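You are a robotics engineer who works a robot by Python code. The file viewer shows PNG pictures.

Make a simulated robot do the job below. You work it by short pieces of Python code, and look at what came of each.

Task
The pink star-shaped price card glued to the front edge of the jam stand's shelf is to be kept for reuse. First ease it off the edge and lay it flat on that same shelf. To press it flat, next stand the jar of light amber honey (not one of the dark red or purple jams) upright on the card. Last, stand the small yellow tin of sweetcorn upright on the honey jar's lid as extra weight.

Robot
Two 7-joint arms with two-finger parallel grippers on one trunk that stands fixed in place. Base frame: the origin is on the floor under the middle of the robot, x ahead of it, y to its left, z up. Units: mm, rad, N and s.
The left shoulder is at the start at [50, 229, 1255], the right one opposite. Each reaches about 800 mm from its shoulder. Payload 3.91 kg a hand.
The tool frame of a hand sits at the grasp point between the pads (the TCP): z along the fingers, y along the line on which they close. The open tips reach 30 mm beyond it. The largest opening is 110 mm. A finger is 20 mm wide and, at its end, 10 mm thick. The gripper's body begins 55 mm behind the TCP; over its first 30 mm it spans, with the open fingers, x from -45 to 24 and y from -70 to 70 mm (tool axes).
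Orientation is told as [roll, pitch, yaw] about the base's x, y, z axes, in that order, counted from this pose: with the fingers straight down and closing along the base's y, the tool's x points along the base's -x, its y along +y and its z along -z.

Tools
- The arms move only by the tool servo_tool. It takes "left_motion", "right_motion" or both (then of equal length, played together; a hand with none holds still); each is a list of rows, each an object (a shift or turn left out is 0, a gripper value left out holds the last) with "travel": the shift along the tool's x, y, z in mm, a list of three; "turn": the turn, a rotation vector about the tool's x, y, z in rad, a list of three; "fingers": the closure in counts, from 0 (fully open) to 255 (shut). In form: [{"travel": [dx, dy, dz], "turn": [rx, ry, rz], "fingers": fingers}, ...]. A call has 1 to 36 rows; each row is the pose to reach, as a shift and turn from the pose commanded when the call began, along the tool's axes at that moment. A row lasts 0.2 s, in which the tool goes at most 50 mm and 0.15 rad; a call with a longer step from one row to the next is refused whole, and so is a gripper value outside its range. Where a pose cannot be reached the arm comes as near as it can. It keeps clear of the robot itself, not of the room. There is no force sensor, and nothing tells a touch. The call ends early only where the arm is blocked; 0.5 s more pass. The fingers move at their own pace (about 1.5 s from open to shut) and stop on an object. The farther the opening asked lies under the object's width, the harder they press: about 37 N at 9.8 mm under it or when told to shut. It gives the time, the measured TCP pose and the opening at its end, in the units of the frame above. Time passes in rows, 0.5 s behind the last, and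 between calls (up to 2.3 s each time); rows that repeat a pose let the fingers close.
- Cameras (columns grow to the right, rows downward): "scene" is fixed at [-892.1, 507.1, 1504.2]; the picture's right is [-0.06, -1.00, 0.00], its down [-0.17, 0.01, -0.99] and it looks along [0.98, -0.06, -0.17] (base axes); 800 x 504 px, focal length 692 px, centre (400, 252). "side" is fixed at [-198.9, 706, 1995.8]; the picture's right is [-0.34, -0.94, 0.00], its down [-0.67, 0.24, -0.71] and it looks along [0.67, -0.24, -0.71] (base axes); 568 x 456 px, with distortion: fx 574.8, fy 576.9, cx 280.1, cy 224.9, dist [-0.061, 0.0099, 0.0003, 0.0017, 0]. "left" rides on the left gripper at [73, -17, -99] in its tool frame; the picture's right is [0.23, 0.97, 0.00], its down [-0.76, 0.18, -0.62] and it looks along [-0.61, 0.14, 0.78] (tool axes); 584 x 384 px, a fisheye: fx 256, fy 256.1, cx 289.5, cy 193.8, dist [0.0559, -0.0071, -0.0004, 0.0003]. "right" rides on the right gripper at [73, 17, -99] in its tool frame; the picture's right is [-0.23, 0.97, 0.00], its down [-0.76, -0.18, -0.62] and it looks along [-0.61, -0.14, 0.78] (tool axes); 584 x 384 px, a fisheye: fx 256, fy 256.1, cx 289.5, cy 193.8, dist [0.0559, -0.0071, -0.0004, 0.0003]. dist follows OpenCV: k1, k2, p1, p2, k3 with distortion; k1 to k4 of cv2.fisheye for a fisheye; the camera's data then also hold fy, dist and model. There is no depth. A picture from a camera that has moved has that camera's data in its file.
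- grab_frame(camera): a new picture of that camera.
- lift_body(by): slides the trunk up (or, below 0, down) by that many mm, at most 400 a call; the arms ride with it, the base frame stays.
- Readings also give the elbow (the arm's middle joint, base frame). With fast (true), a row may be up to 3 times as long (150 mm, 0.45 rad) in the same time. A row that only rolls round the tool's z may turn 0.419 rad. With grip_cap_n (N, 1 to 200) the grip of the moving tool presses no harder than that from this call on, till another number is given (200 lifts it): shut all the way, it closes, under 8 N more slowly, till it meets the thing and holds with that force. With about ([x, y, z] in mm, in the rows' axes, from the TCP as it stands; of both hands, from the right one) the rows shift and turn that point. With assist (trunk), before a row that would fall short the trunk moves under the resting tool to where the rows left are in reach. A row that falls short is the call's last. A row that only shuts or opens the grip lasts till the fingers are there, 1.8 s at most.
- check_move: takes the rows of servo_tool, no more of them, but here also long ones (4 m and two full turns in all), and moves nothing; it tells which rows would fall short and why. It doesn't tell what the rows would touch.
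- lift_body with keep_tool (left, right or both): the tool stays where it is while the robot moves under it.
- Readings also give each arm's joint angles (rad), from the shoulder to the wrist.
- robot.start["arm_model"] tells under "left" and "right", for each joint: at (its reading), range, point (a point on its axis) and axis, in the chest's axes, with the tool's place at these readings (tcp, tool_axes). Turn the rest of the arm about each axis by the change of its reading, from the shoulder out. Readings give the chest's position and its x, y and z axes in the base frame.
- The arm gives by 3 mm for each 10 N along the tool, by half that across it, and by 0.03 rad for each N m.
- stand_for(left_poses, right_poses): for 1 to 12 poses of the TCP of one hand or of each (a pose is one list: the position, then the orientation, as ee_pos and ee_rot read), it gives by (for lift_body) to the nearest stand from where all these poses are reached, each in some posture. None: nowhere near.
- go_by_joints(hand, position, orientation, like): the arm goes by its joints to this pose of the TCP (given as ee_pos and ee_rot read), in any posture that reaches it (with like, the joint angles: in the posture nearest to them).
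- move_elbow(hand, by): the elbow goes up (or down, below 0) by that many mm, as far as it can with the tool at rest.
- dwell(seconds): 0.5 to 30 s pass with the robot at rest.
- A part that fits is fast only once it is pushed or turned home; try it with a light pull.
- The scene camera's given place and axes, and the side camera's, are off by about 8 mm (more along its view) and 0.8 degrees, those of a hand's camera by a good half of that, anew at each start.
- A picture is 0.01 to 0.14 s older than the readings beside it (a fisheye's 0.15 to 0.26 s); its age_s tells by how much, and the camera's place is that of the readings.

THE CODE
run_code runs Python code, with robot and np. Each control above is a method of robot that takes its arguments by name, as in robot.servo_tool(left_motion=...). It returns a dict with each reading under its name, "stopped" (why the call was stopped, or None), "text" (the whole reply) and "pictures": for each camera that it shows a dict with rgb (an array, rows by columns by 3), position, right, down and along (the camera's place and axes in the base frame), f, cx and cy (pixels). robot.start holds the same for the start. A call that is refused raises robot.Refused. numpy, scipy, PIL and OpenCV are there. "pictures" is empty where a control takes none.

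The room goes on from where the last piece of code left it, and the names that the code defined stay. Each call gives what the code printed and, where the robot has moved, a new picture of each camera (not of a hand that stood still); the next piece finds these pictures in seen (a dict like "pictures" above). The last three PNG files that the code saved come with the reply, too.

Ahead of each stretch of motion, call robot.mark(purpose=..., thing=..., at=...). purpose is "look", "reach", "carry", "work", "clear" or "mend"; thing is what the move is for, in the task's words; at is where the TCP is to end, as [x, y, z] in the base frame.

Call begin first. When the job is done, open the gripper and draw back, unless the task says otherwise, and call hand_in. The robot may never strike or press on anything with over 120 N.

Request:
begin()

```text
The code runs in /workdir/runs/start0.
time_s: 0.0
left_ee_pos: [171.3, 233.3, 1366.3]
left_ee_rot: [-0.001, 0.0, 0.002]
left_width: 110.1
left_joint angles: [0.375, 2.313, 0.656, 2.154, -0.337, 1.819, -2.257]
left_elbow: [-13.0, 447.5, 1464.3]
right_ee_pos: [351.8, 26.5, 1365.5]
right_ee_rot: [0.0, 0.0, 0.0]
right_width: 109.9
right_joint angles: [2.25, 0.127, -1.422, 1.377, 2.218, -1.885, 1.407]
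right_elbow: [289.5, -248.5, 1454.9]
trunk travel left (down, up): [-475.0, 28.0]
chest position: [1.6, -1.3, 1253.6]
chest axes: [[1.0, -0.0002, 0.0], [0.0002, 1.0, 0.0], [0.0, 0.0, 1.0]]
at 0 s; pictures: scene, right, left, side
```

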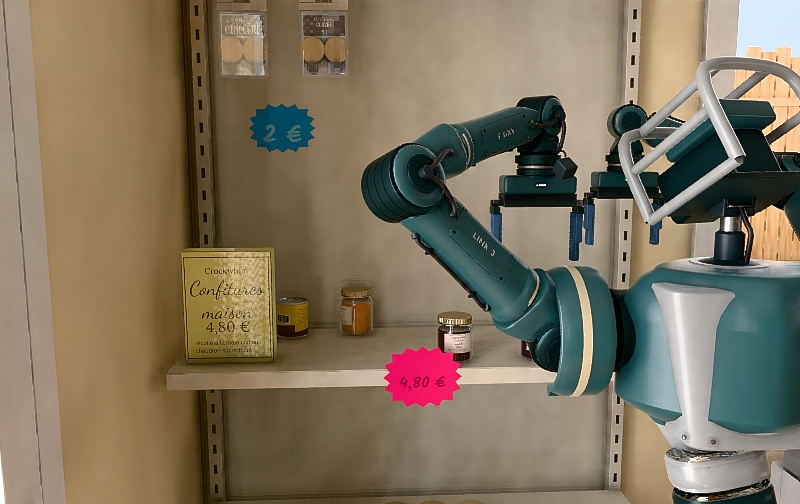

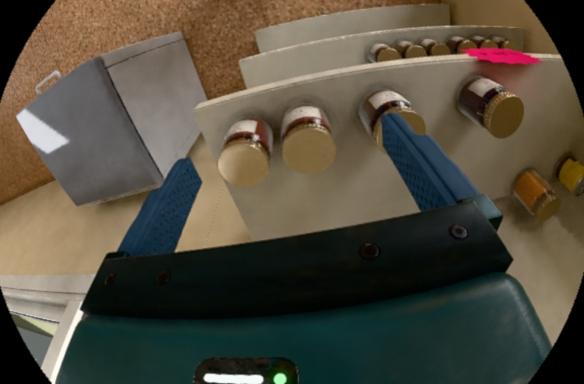

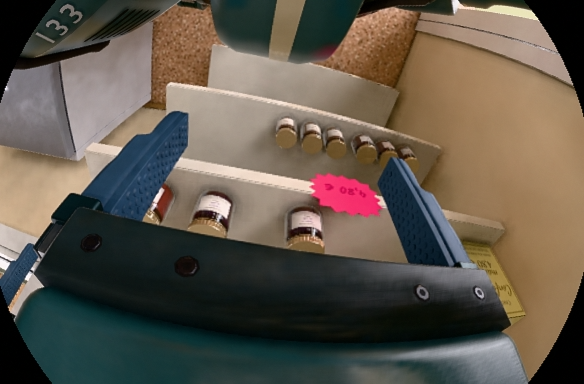

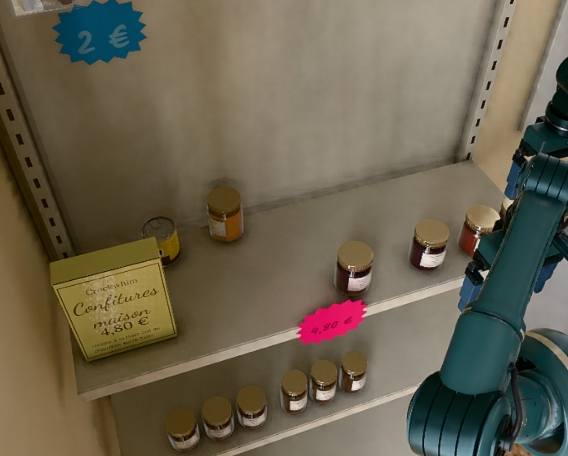

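```python
import cv2, json
from PIL import Image
S=robot.start
print(S.keys())
for k,p in S['pictures'].items():
    print(k,{a:(b if a!='rgb' else b.shape) for a,b in p.items()})
print(json.dumps(S['arm_model'],default=str))
print(S['text'])
def save(rgb,name,box=None,z=3):
    if box: rgb=rgb[box[1]:box[3],box[0]:box[2]]
    Image.fromarray(rgb).resize((rgb.shape[1]*z,rgb.shape[0]*z),Image.BICUBIC).save(name)
P0=S['pictures']
save(P0['scene']['rgb'],'a.png',(150,230,570,430),4)
save(P0['side']['rgb'],'b.png',(30,150,530,420),3)
save(P0['left']['rgb'],'c.png',None,2)
```

```text
dict_keys(['stopped', 'text', 'time_s', 'left_ee_pos', 'left_ee_rot', 'left_width', 'left_joint angles', 'left_elbow', 'right_ee_pos', 'right_ee_rot', 'right_width', 'right_joint angles', 'right_elbow', 'trunk travel left (down, up)', 'chest position', 'chest axes', 'pictures', 'arm_model'])
scene {'position': array([-892.1,  507.1, 1504.2]), 'right': array([-0.062 , -0.9981,  0.    ]), 'down': array([-0.1699,  0.0105, -0.9854]), 'along': array([ 0.9835, -0.061 , -0.1702]), 'f': 692.4, 'cx': 400.0, 'cy': 252.0, 'age_s': 0.091, 'rgb': (504, 800, 3)}
right {'position': array([ 278.3,   43.4, 1466.6]), 'right': array([0.2275, 0.9737, 0.0011]), 'down': array([ 0.7614, -0.1786,  0.6232]), 'along': array([ 0.607 , -0.1409, -0.7821]), 'f': 256.0, 'cx': 289.5, 'cy': 193.8, 'fy': 256.1, 'dist': array([ 0.0559, -0.0071, -0.0004,  0.0003]), 'model': 'fisheye', 'age_s': 0.185, 'rgb': (384, 584, 3)}
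left {'position': array([  96.8,  216. , 1465.2]), 'right': array([-0.2265,  0.974 , -0.0012]), 'down': array([0.7616, 0.1779, 0.6231]), 'along': array([ 0.6071,  0.1402, -0.7821]), 'f': 256.0, 'cx': 289.5, 'cy': 193.8, 'fy': 256.1, 'dist': array([ 0.0559, -0.0071, -0.0004,  0.0003]), 'model': 'fisheye', 'age_s': 0.232, 'rgb': (384, 584, 3)}
side {'position': array([-198.9,  706. , 1995.8]), 'right': array([-0.3355, -0.942 ,  0.    ]), 'down': array([-0.6661,  0.2372, -0.7072]), 'along': array([ 0.6662, -0.2373, -0.707 ]), 'f': 574.8, 'cx': 280.1, 'cy': 224.9, 'fy': 576.9, 'dist': array([-0.061 ,  0.0099,  0.0003,  0.0017,  0.    ]), 'model': 'radial', 'age_s': 0.089, 'rgb': (456, 568, 3)}
{"left": {"at": [0.37472, 2.31239, 0.65659, 2.15391, -0.33667, 1.81863, -2.25689], "range": [[-1.15192, 2.96706], [-0.40143, 2.56563], [-2.56563, 2.56563], [0.03491, 2.51327], [-2.86234, 2.86234], [-2.00713, 2.00713], [-3.00197, 3.00197]], "point": [[50.0, 164.6, 0.0], [50.0, 229.0, 0.0], [27.0, 297.6, 58.5], [-15.2, 449.4, 209.0], [45.9, 385.1, 250.9], [171.2, 232.1, 301.0], [171.2, 232.1, 246.0]], "axis": [[0.0, -1.0, 0.0], [0.9306, 0.0, 0.3659], [0.2472, -0.7374, -0.6286], [0.7818, 0.535, -0.3202], [-0.6139, 0.7502, -0.2456], [0.7739, 0.6333, -0.0001], [-0.0002, 0.0003, 1.0]], "slides": [false, false, false, false, false, false, false], "tcp": [171.2, 232.0, 111.0], "tool_axes": [[-1.0, 0.0003, -0.0002], [0.0003, 1.0, -0.0003], [0.0002, -0.0003, -1.0]]}, "right": {"at": [2.24921, 0.12776, -1.42314, 1.37689, 2.21779, -1.88408, 1.40743], "range": [[-1.15192, 2.96706], [-0.40143, 2.56563], [-2.56563, 2.56563], [0.03491, 2.51327], [-2.86234, 2.86234], [-2.00713, 2.00713], [-3.00197, 3.00197]], "point": [[50.0, -164.6, 0.0], [50.0, -229.0, 0.0], [121.8, -240.9, 57.9], [289.5, -248.9, 196.8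], [319.5, -165.1, 238.0], [351.0, 26.3, 301.3], [351.0, 26.4, 246.3]], "axis": [[0.0, -1.0, 0.0], [0.6275, 0.0, -0.7786], [0.7723, -0.1274, 0.6224], [-0.6353, -0.146, 0.7584], [0.1544, 0.9381, 0.3099], [0.9867, -0.1625, 0.0003], [0.0006, 0.0017, -1.0]], "slides": [false, false, false, false, false, false, false], "tcp": [351.1, 26.6, 111.3], "tool_axes": [[-1.0, -0.0001, -0.0006], [-0.0001, 1.0, 0.0017], [0.0006, 0.0017, -1.0]]}}
time_s: 0.0
left_ee_pos: [171.3, 233.3, 1366.3]
left_ee_rot: [-0.001, 0.0, 0.002]
left_width: 110.1
left_joint angles: [0.375, 2.313, 0.656, 2.154, -0.337, 1.819, -2.257]
left_elbow: [-13.0, 447.5, 1464.3]
right_ee_pos: [351.8, 26.5, 1365.5]
right_ee_rot: [0.0, 0.0, 0.0]
right_width: 109.9
right_joint angles: [2.25, 0.127, -1.422, 1.377, 2.218, -1.885, 1.407]
right_elbow: [289.5, -248.5, 1454.9]
trunk travel left (down, up): [-475.0, 28.0]
chest position: [1.6, -1.3, 1253.6]
chest axes: [[1.0, -0.0002, 0.0], [0.0002, 1.0, 0.0], [0.0, 0.0, 1.0]]
at 0 s; pictures: a.png, b.png, c.png
```

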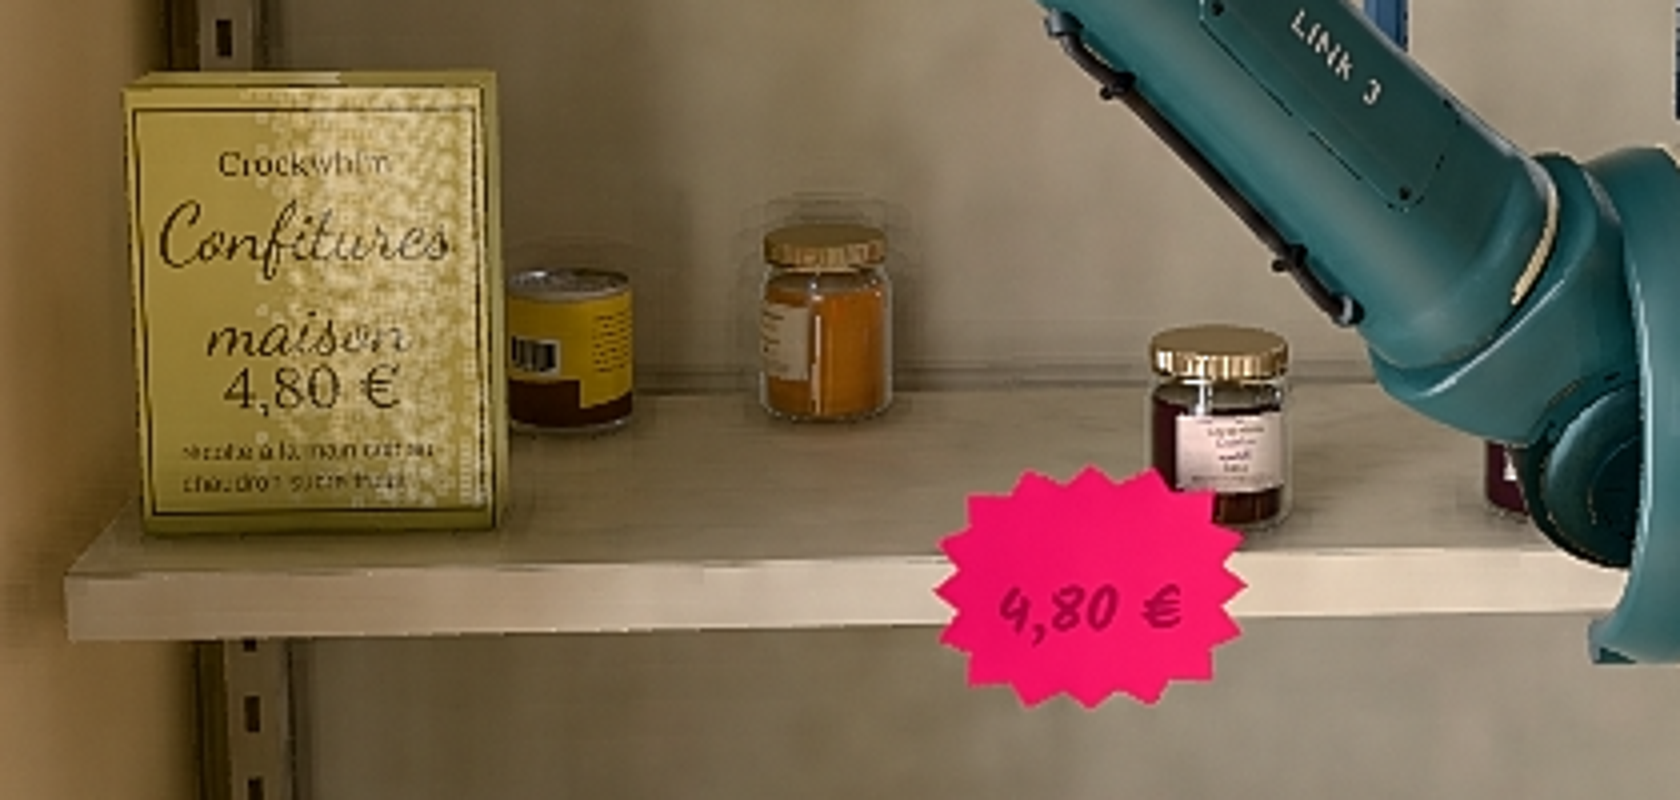

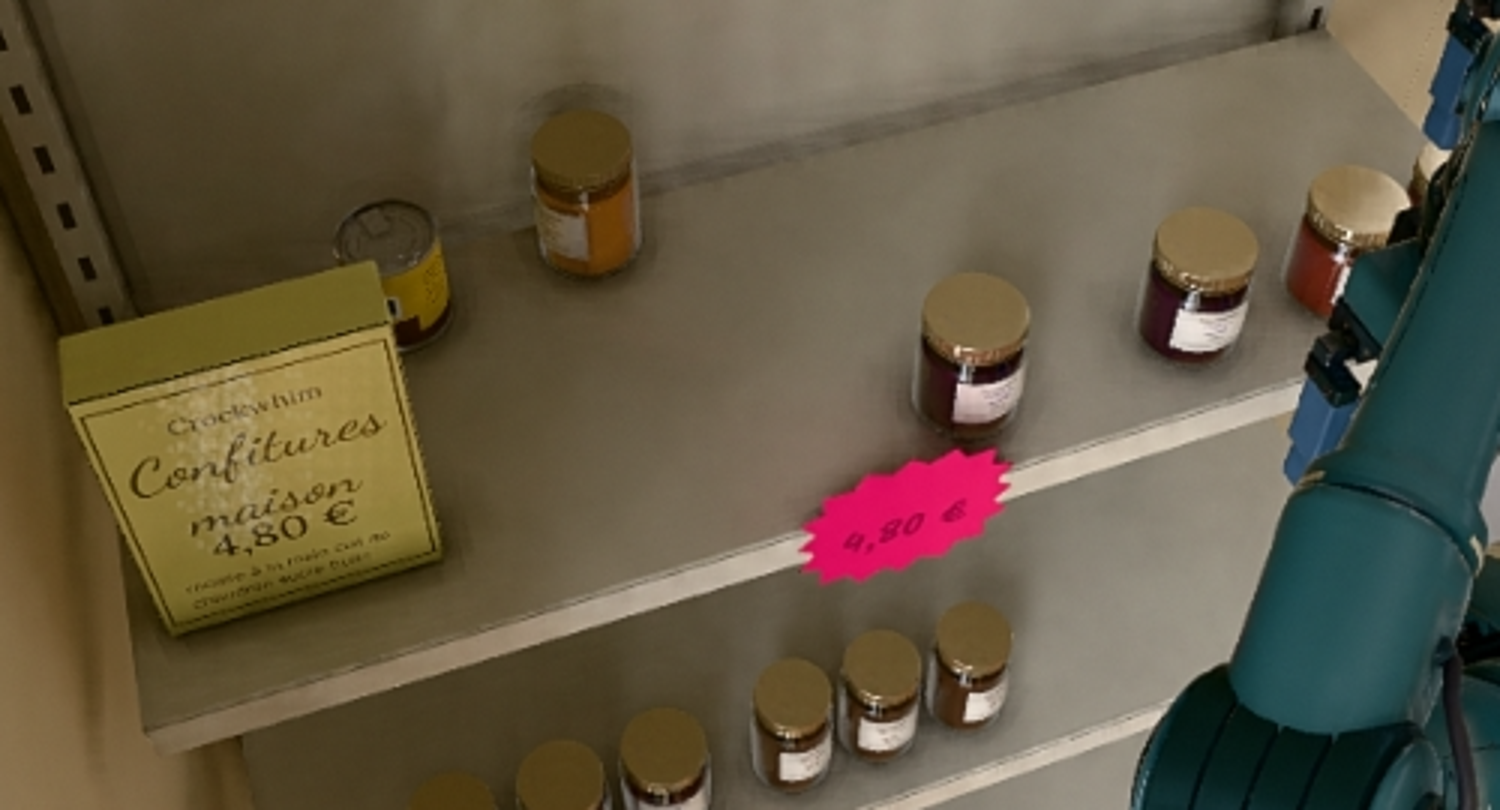

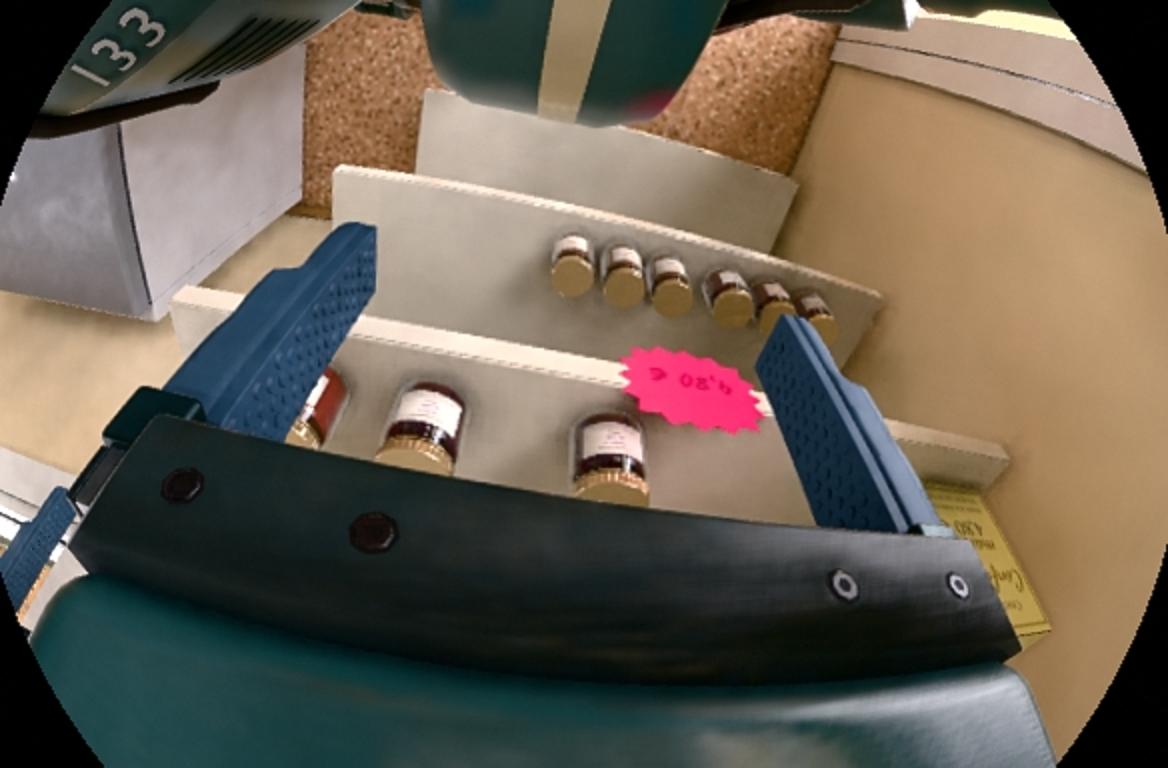

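```python
from scipy.spatial.transform import Rotation as Rot
from scipy.optimize import least_squares
np.set_printoptions(precision=2,suppress=True,linewidth=160)
def camR(p): return np.array([p['right'],p['down'],p['along']],float)
def Kof(p): return np.array([[p['f'],0,p['cx']],[0,p.get('fy',p['f']),p['cy']],[0,0,1.]])
def ray(p,uv):
    uv=np.array(uv,float).reshape(1,1,2)
    m=p.get('model')
    if m=='fisheye':
        x=(uv[0,0,0]-p['cx'])/p['f']; y=(uv[0,0,1]-p['cy'])/p['fy']; td=np.hypot(x,y); t=td; k=p['dist']
        for _ in range(30): t=td/(1+k[0]*t**2+k[1]*t**4+k[2]*t**6+k[3]*t**8)
        d=np.array([np.sin(t)*x/max(td,1e-9),np.sin(t)*y/max(td,1e-9),np.cos(t)])
    elif m=='radial':
        n=cv2.undistortPoints(uv,Kof(p),np.array(p['dist']))[0,0]; d=np.array([n[0],n[1],1])
    else: d=np.array([(uv[0,0,0]-p['cx'])/p['f'],(uv[0,0,1]-p['cy'])/p['f'],1])
    d=camR(p).T@d
    return d/np.linalg.norm(d)
def proj(p,X):
    X=np.atleast_2d(np.array(X,float)); c=(X-p['position'])@camR(p).T
    m=p.get('model')
    if m=='fisheye':
        r=np.hypot(c[:,0],c[:,1]); t=np.arctan2(r,c[:,2]); k=p['dist']
        td=t*(1+k[0]*t**2+k[1]*t**4+k[2]*t**6+k[3]*t**8); r=np.maximum(r,1e-9)
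        o=np.c_[p['cx']+p['f']*td*c[:,0]/r,p['cy']+p['fy']*td*c[:,1]/r]
    elif m=='radial':
        x=c[:,0]/c[:,2];y=c[:,1]/c[:,2];r2=x*x+y*y;k1,k2,p1,p2,k3=p['dist'];s=1+k1*r2+k2*r2**2+k3*r2**3
        o=np.c_[p['cx']+p['f']*(x*s+2*p1*x*y+p2*(r2+2*x*x)),p['cy']+p['fy']*(y*s+p1*(r2+2*y*y)+2*p2*x*y)]
    else: o=np.c_[p['cx']+p['f']*c[:,0]/c[:,2],p['cy']+p['f']*c[:,1]/c[:,2]]
    return o[0] if len(o)==1 else o
def tri(obs):
    A=np.zeros((3,3));b=np.zeros(3)
    for p,uv in obs:
        d=ray(p,uv);M=np.eye(3)-np.outer(d,d);A+=M;b+=M@p['position']
    X=np.linalg.solve(A,b)
    return X,[np.round(proj(p,X)-uv,1) for p,uv in obs]
def onplane(p,uv,ax,val):
    d=ray(p,uv);return p['position']+d*(val-p['position'][ax])/d[ax]
sc,sd,lf,rt=P0['scene'],P0['side'],P0['left'],P0['right']
def A_(x,y): return (150+x/4-.5,230+y/4-.5)
def B_(x,y): return (30+x/3-.5,150+y/3-.5)
def C_(x,y): return (x/2-.5,y/2-.5)
print('card c',tri([(sc,A_(1091,586)),(sd,B_(907,516)),(lf,C_(694,390))]))
print('honey lid',tri([(sc,A_(826,238)),(sd,B_(582,148))]))
print('tin top',tri([(sc,A_(570,282)),(sd,B_(386,238))]))
print('jam lid',tri([(sc,A_(1219,339)),(sd,B_(976,309))]))
print('shelf FL top',tri([(sc,A_(66,575)),(sd,B_(146,735)),(lf,C_(1010,457))]))
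print('shelf FL bot',tri([(sc,A_(70,640)),(sd,B_(160,755)),(lf,C_(1003,445))]))
print('sign top FR',tri([(sc,A_(494,88)),(sd,B_(391,322))]))
print('sign top FL',tri([(sc,A_(123,90)),(sd,B_(65,405))]))
print('sign top BR',tri([(sc,A_(497,71)),(sd,B_(375,261))]))
print('sign bot FR',tri([(sc,A_(497,530)),(sd,B_(441,558))]))
save(rt['rgb'],'a.png',(330,20,584,240),5)
save(lf['rgb'],'b.png',(270,150,420,260),8)
save(sd['rgb'],'c.png',(280,230,400,360),8)
```

```text
card c (array([ 391.23,  391.51, 1049.97]), [array([-3.8, -6.6]), array([-2.1,  5.3]), array([-6.8, -2.3])])
honey lid (array([ 730.24,  510.19, 1135.26]), [array([ 0.7, -0.3]), array([-0.8,  0.4])])
tin top (array([ 707.83,  662.63, 1115.37]), [array([-0.1, -0. ]), array([ 0., -0.])])
jam lid (array([ 485.63,  305.78, 1135.7 ]), [array([ 1.7, -0.8]), array([-1.7,  0.9])])
shelf FL top (array([ 376.38,  875.61, 1077.15]), [array([-4.2, -9.6]), array([0.7, 6.2]), array([-5. , -2.1])])
shelf FL bot (array([ 375.25,  875.51, 1050.43]), [array([ -4.5, -12.1]), array([-0. ,  7.4]), array([-6., -3.])])
sign top FR (array([ 482.77,  678.12, 1269.53]), [array([-1.3,  0.2]), array([ 1.3, -0.7])])
sign top FL (array([ 480.92,  859.31, 1271.1 ]), [array([-1.2,  0.1]), array([ 1.2, -0.6])])
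sign top BR (array([ 531.47,  679.97, 1270.58]), [array([-0.1, -0. ]), array([ 0., -0.])])
sign bot FR (array([ 479.18,  681.61, 1041.09]), [array([-0.4,  0.1]), array([ 0.4, -0.2])])
at 0 s; pictures: a.png, b.png, c.png
```

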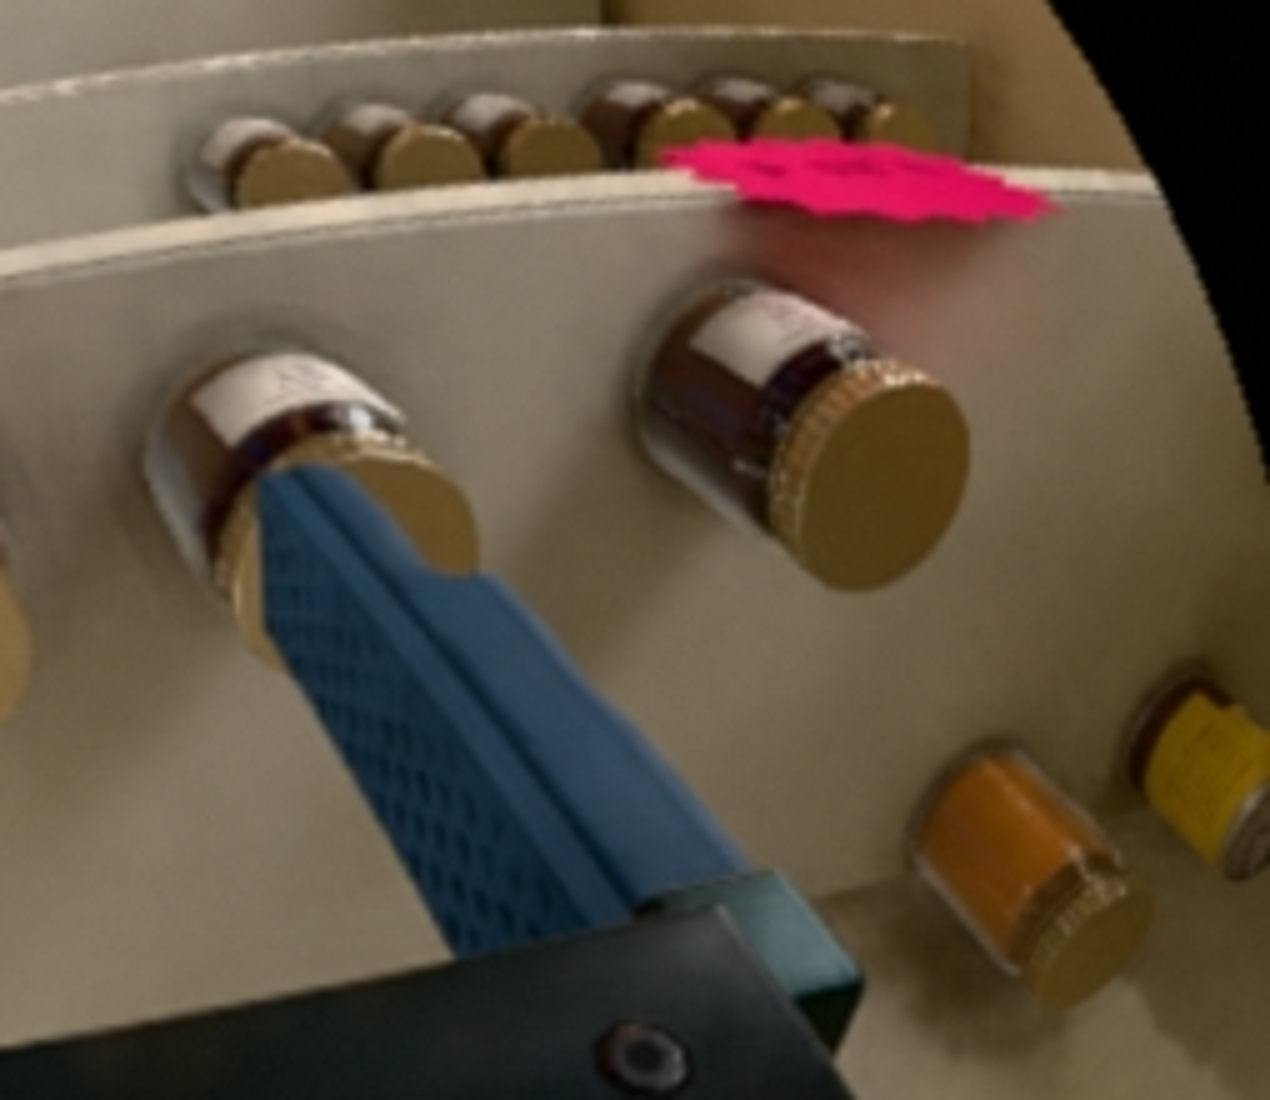

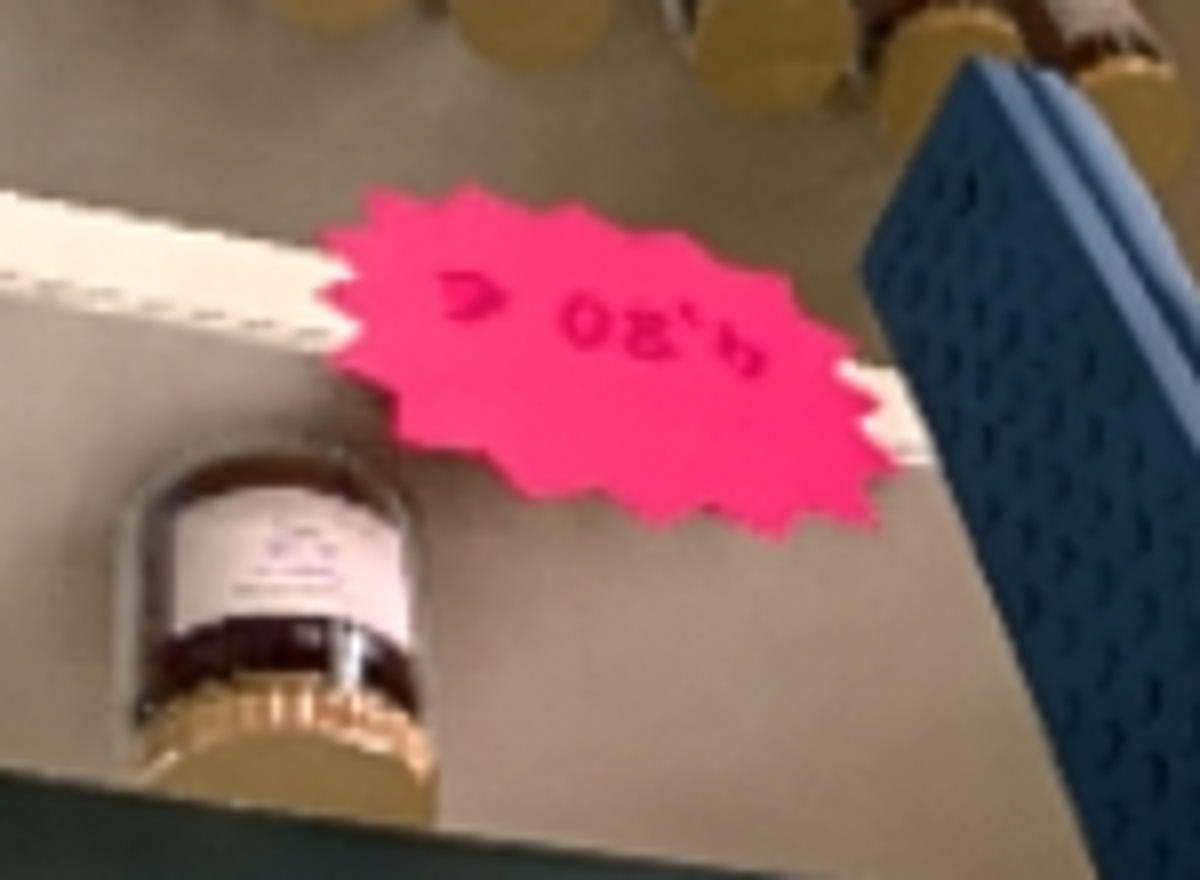

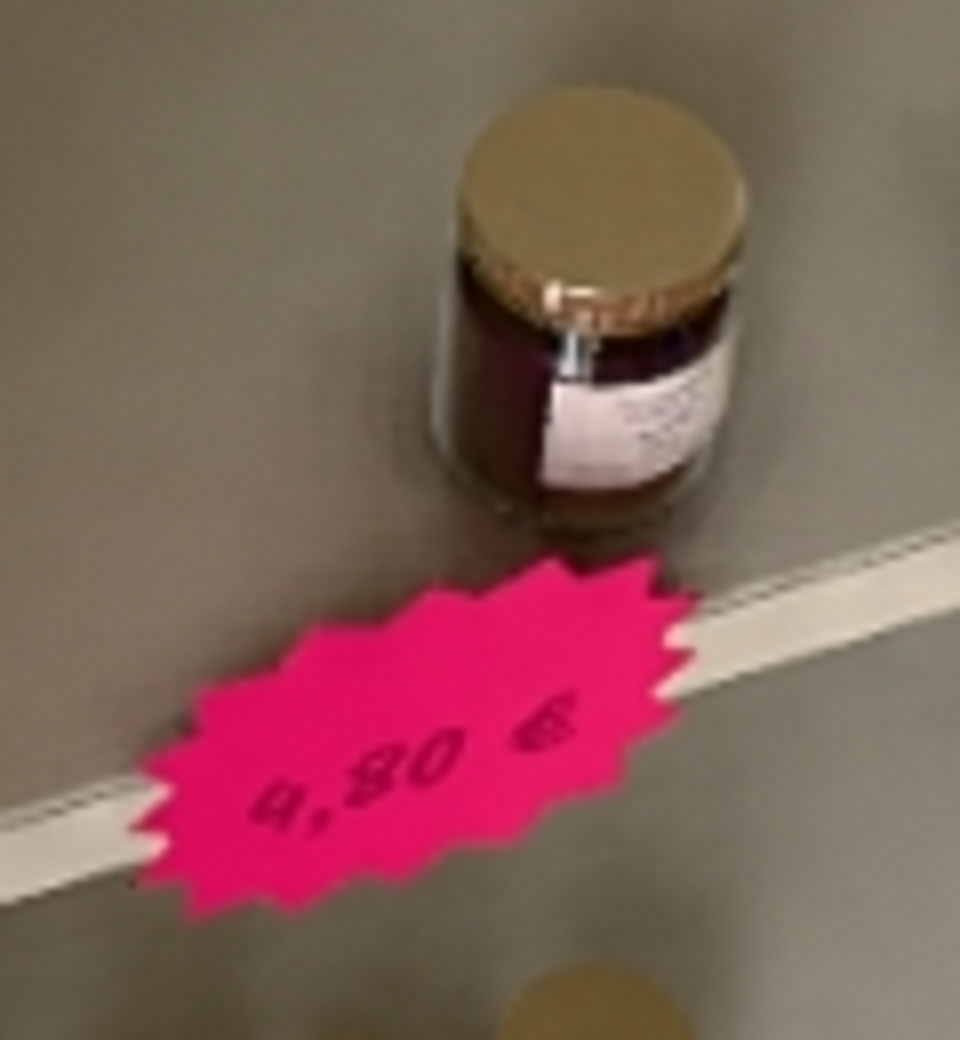

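```python
R0=np.diag([-1.,1,-1])
def Rtool(rpy): return Rot.from_euler('xyz',rpy).as_matrix()@R0
def rpy_of(R): return Rot.from_matrix(R@R0.T).as_euler('xyz')
def zoom(p,box,z,pts=None,name=None,grid=10,gain=1.0,lines=None):
    im=p['rgb'][box[1]:box[3],box[0]:box[2]]
    if gain!=1: im=(255*(im/255.)**(1/gain)).astype(np.uint8)
    im=cv2.resize(im,None,fx=z,fy=z,interpolation=cv2.INTER_CUBIC).copy()
    f=lambda uv:(int(round((uv[0]-box[0]+.5)*z)),int(round((uv[1]-box[1]+.5)*z)))
    if grid:
        for u in range((box[0]//grid+1)*grid,box[2],grid):
            x=f((u,0))[0];cv2.line(im,(x,0),(x,8),(255,255,0),1);cv2.putText(im,str(u),(x-12,20),0,.4,(255,255,0),1)
        for v in range((box[1]//grid+1)*grid,box[3],grid):
            y=f((0,v))[1];cv2.line(im,(0,y),(8,y),(255,255,0),1);cv2.putText(im,str(v),(10,y+4),0,.4,(255,255,0),1)
    if pts is not None:
        for uv in np.atleast_2d(proj(p,pts)): cv2.circle(im,f(uv),3,(0,255,0),-1)
    if lines is not None:
        for L in lines:
            q=np.array([f(uv) for uv in np.atleast_2d(proj(p,L))],np.int32); cv2.polylines(im,[q],False,(0,255,255),1,cv2.LINE_AA)
    if name: Image.fromarray(im).save(name)
    return im
def tips(r,h):
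    R=Rtool(r[h+'_ee_rot']);w=r[h+'_width']/2
    return np.array([np.array(r[h+'_ee_pos'])+R@[x,s*(w+t),30] for s in(-1,1) for t in (0,10) for x in(-10,10)])
T=np.r_[tips(S,'left'),tips(S,'right')]
zoom(sc,(475,160,680,275),7,T,'a.png',gain=1.4)
zoom(sd,(440,130,568,330),6,T,'b.png',gain=1.4)
a=zoom(lf,(130,95,450,215),4,T[:8],gain=1.4);b=zoom(rt,(140,95,460,215),4,T[8:],gain=1.4)
Image.fromarray(np.r_[a,b]).save('c.png')
```

```text
at 0 s; pictures: a.png, b.png, c.png
```

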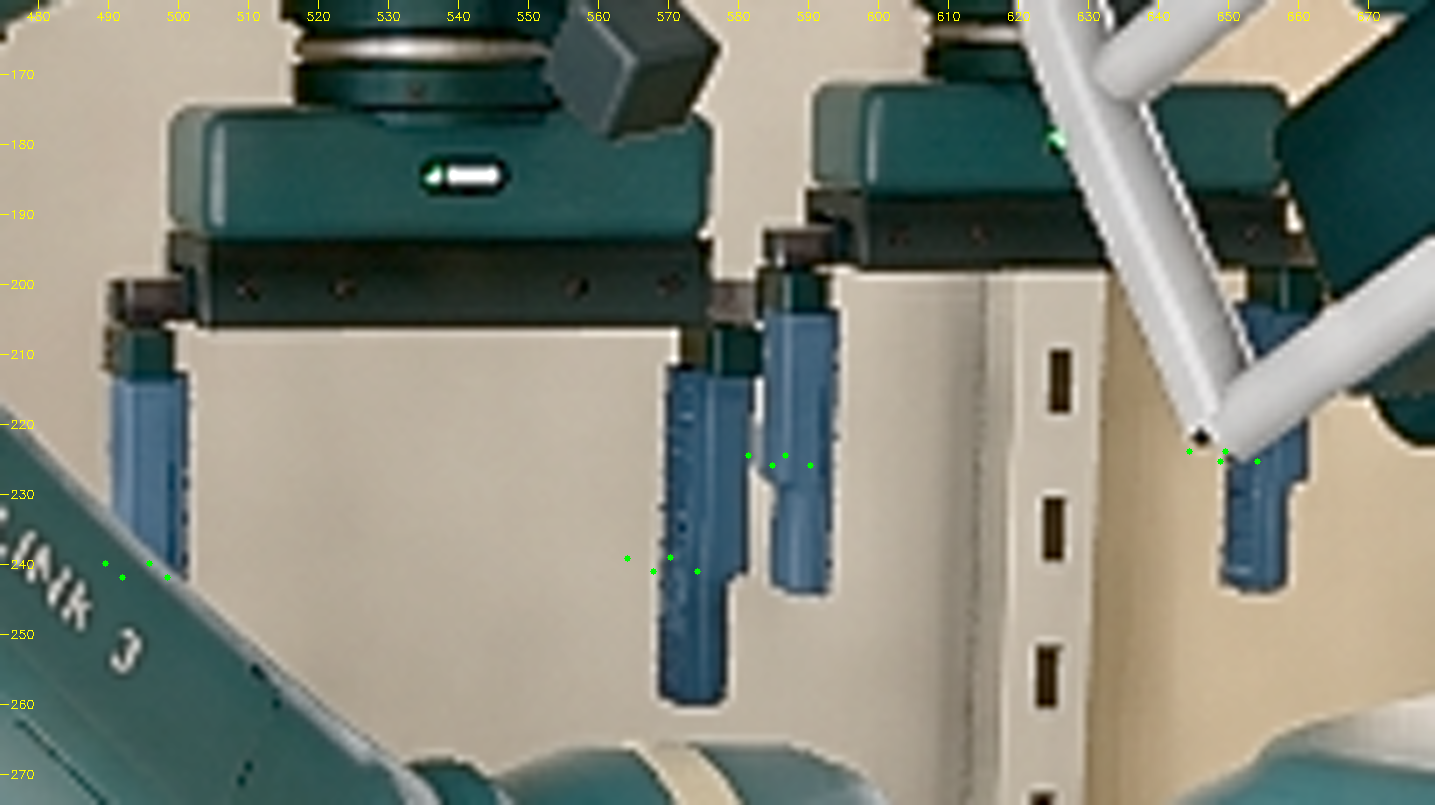

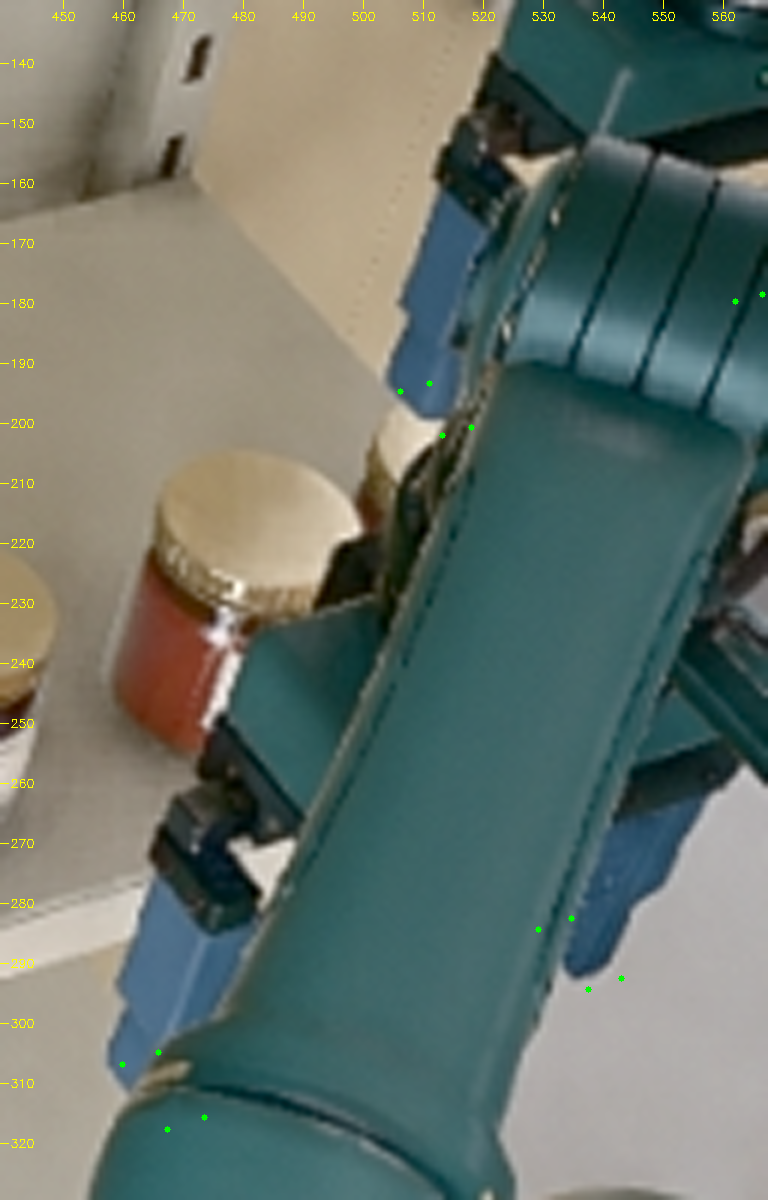

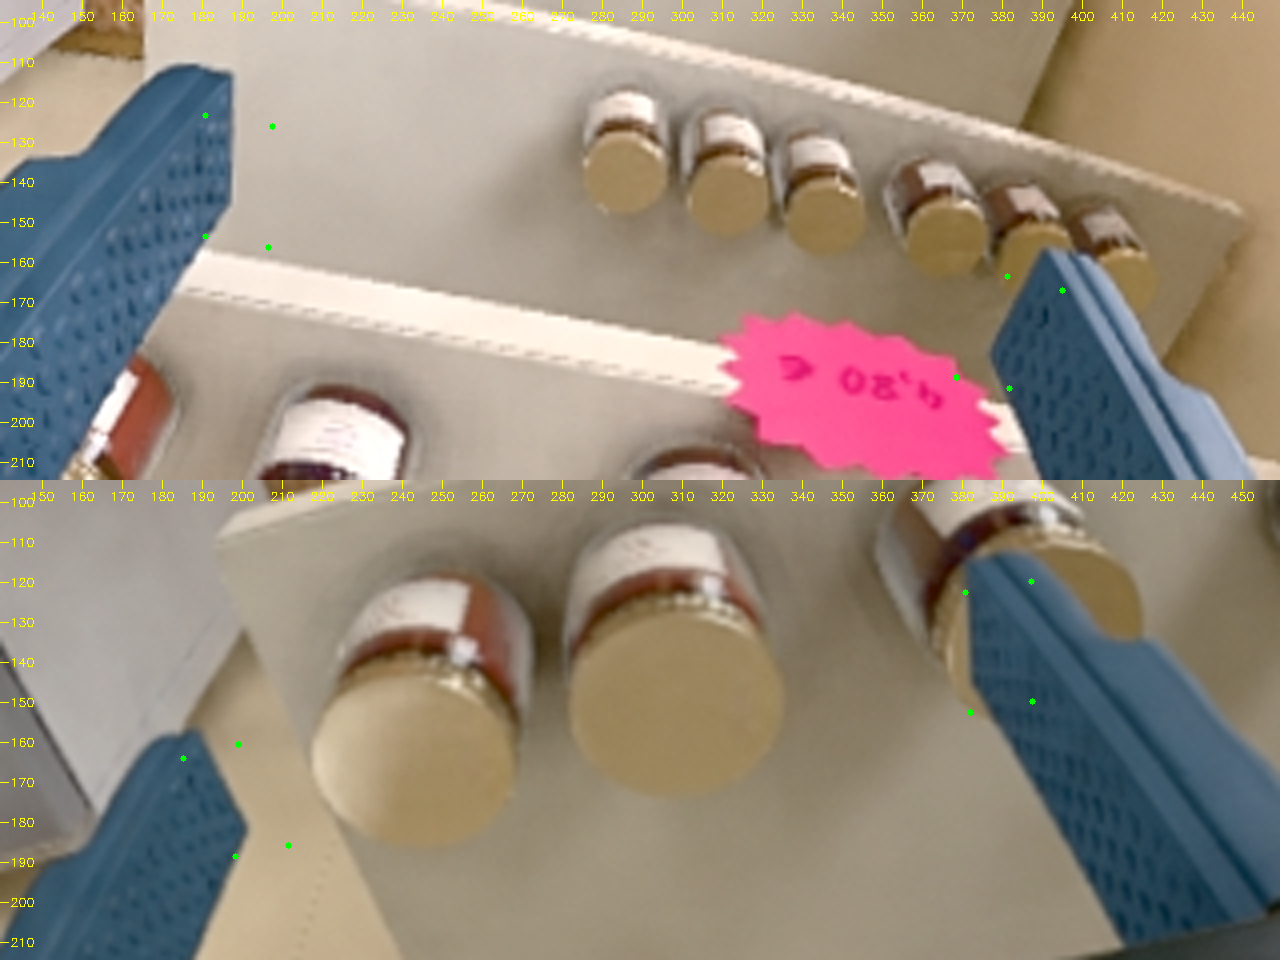

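```python
def pinkmask(p,box,z=8):
    im=cv2.resize(p['rgb'][box[1]:box[3],box[0]:box[2]],None,fx=z,fy=z,interpolation=cv2.INTER_CUBIC).astype(float)
    s=im[...,0]-im[...,1]
    thr=(np.percentile(s[s>100],50)+25)/2
    m=(s>thr).astype(np.uint8)
    c=max(cv2.findContours(m,cv2.RETR_EXTERNAL,cv2.CHAIN_APPROX_NONE)[0],key=len)[:,0,:]
    return (c+.5)/z-.5+np.array(box[:2])
cs={'scene':pinkmask(sc,(375,335,470,415)),'side':pinkmask(sd,(285,290,380,355)),'left':pinkmask(lf,(300,160,395,225)),'right':pinkmask(rt,(450,40,555,75))}
c=cs['scene'];m=(c.max(0)+c.min(0))/2;h=(c.max(0)-c.min(0))/2;print(m,h)
q=(c-m)/h;r=np.hypot(*q.T);a=np.degrees(np.arctan2(q[:,1],q[:,0]))%360
for k in range(16):
    d=np.abs((a-k*22.5+180)%360-180);i=np.argmax(np.where(d<9,r,0));d2=np.abs((a-k*22.5-11.25+180)%360-180);j=np.argmin(np.where(d2<9,r,9))
    print(k,c[i],round(r[i],3),round(a[i],1),round(r[j],3))
zoom(rt,(170,0,584,230),3,None,'a.png',grid=20,gain=1.2)
zoom(sd,(60,330,440,456),4,None,'b.png',grid=20,gain=1.3)
zoom(sc,(150,340,660,504),3,None,'c.png',grid=20,gain=1.2)
```

```text
[422.06 376.25] [38.   29.81]
0 [460.06 375.31] 1.0 358.2 0.885
1 [458.81 388.19] 1.047 22.5 0.951
2 [451.69 399.06] 1.092 44.5 0.943
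3 [437.44 405.06] 1.048 67.3 0.887
4 [421.31 406.06] 1.0 91.1 0.899
5 [406.31 405.69] 1.071 112.8 0.971
6 [392.31 400.44] 1.127 134.0 0.976
7 [385.19 389.81] 1.072 154.9 0.897
8 [384.06 377.81] 1.001 177.0 0.888
9 [384.69 365.31] 1.05 200.5 0.947
10 [392.19 353.81] 1.088 223.8 0.936
11 [406.31 347.81] 1.04 246.5 0.874
12 [422.44 346.44] 1.0 270.6 0.885
13 [438.69 347.19] 1.069 294.2 0.969
14 [452.56 352.56] 1.129 315.3 0.973
15 [459.69 363.44] 1.079 336.5 0.893
at 0 s; pictures: a.png, b.png, c.png
```

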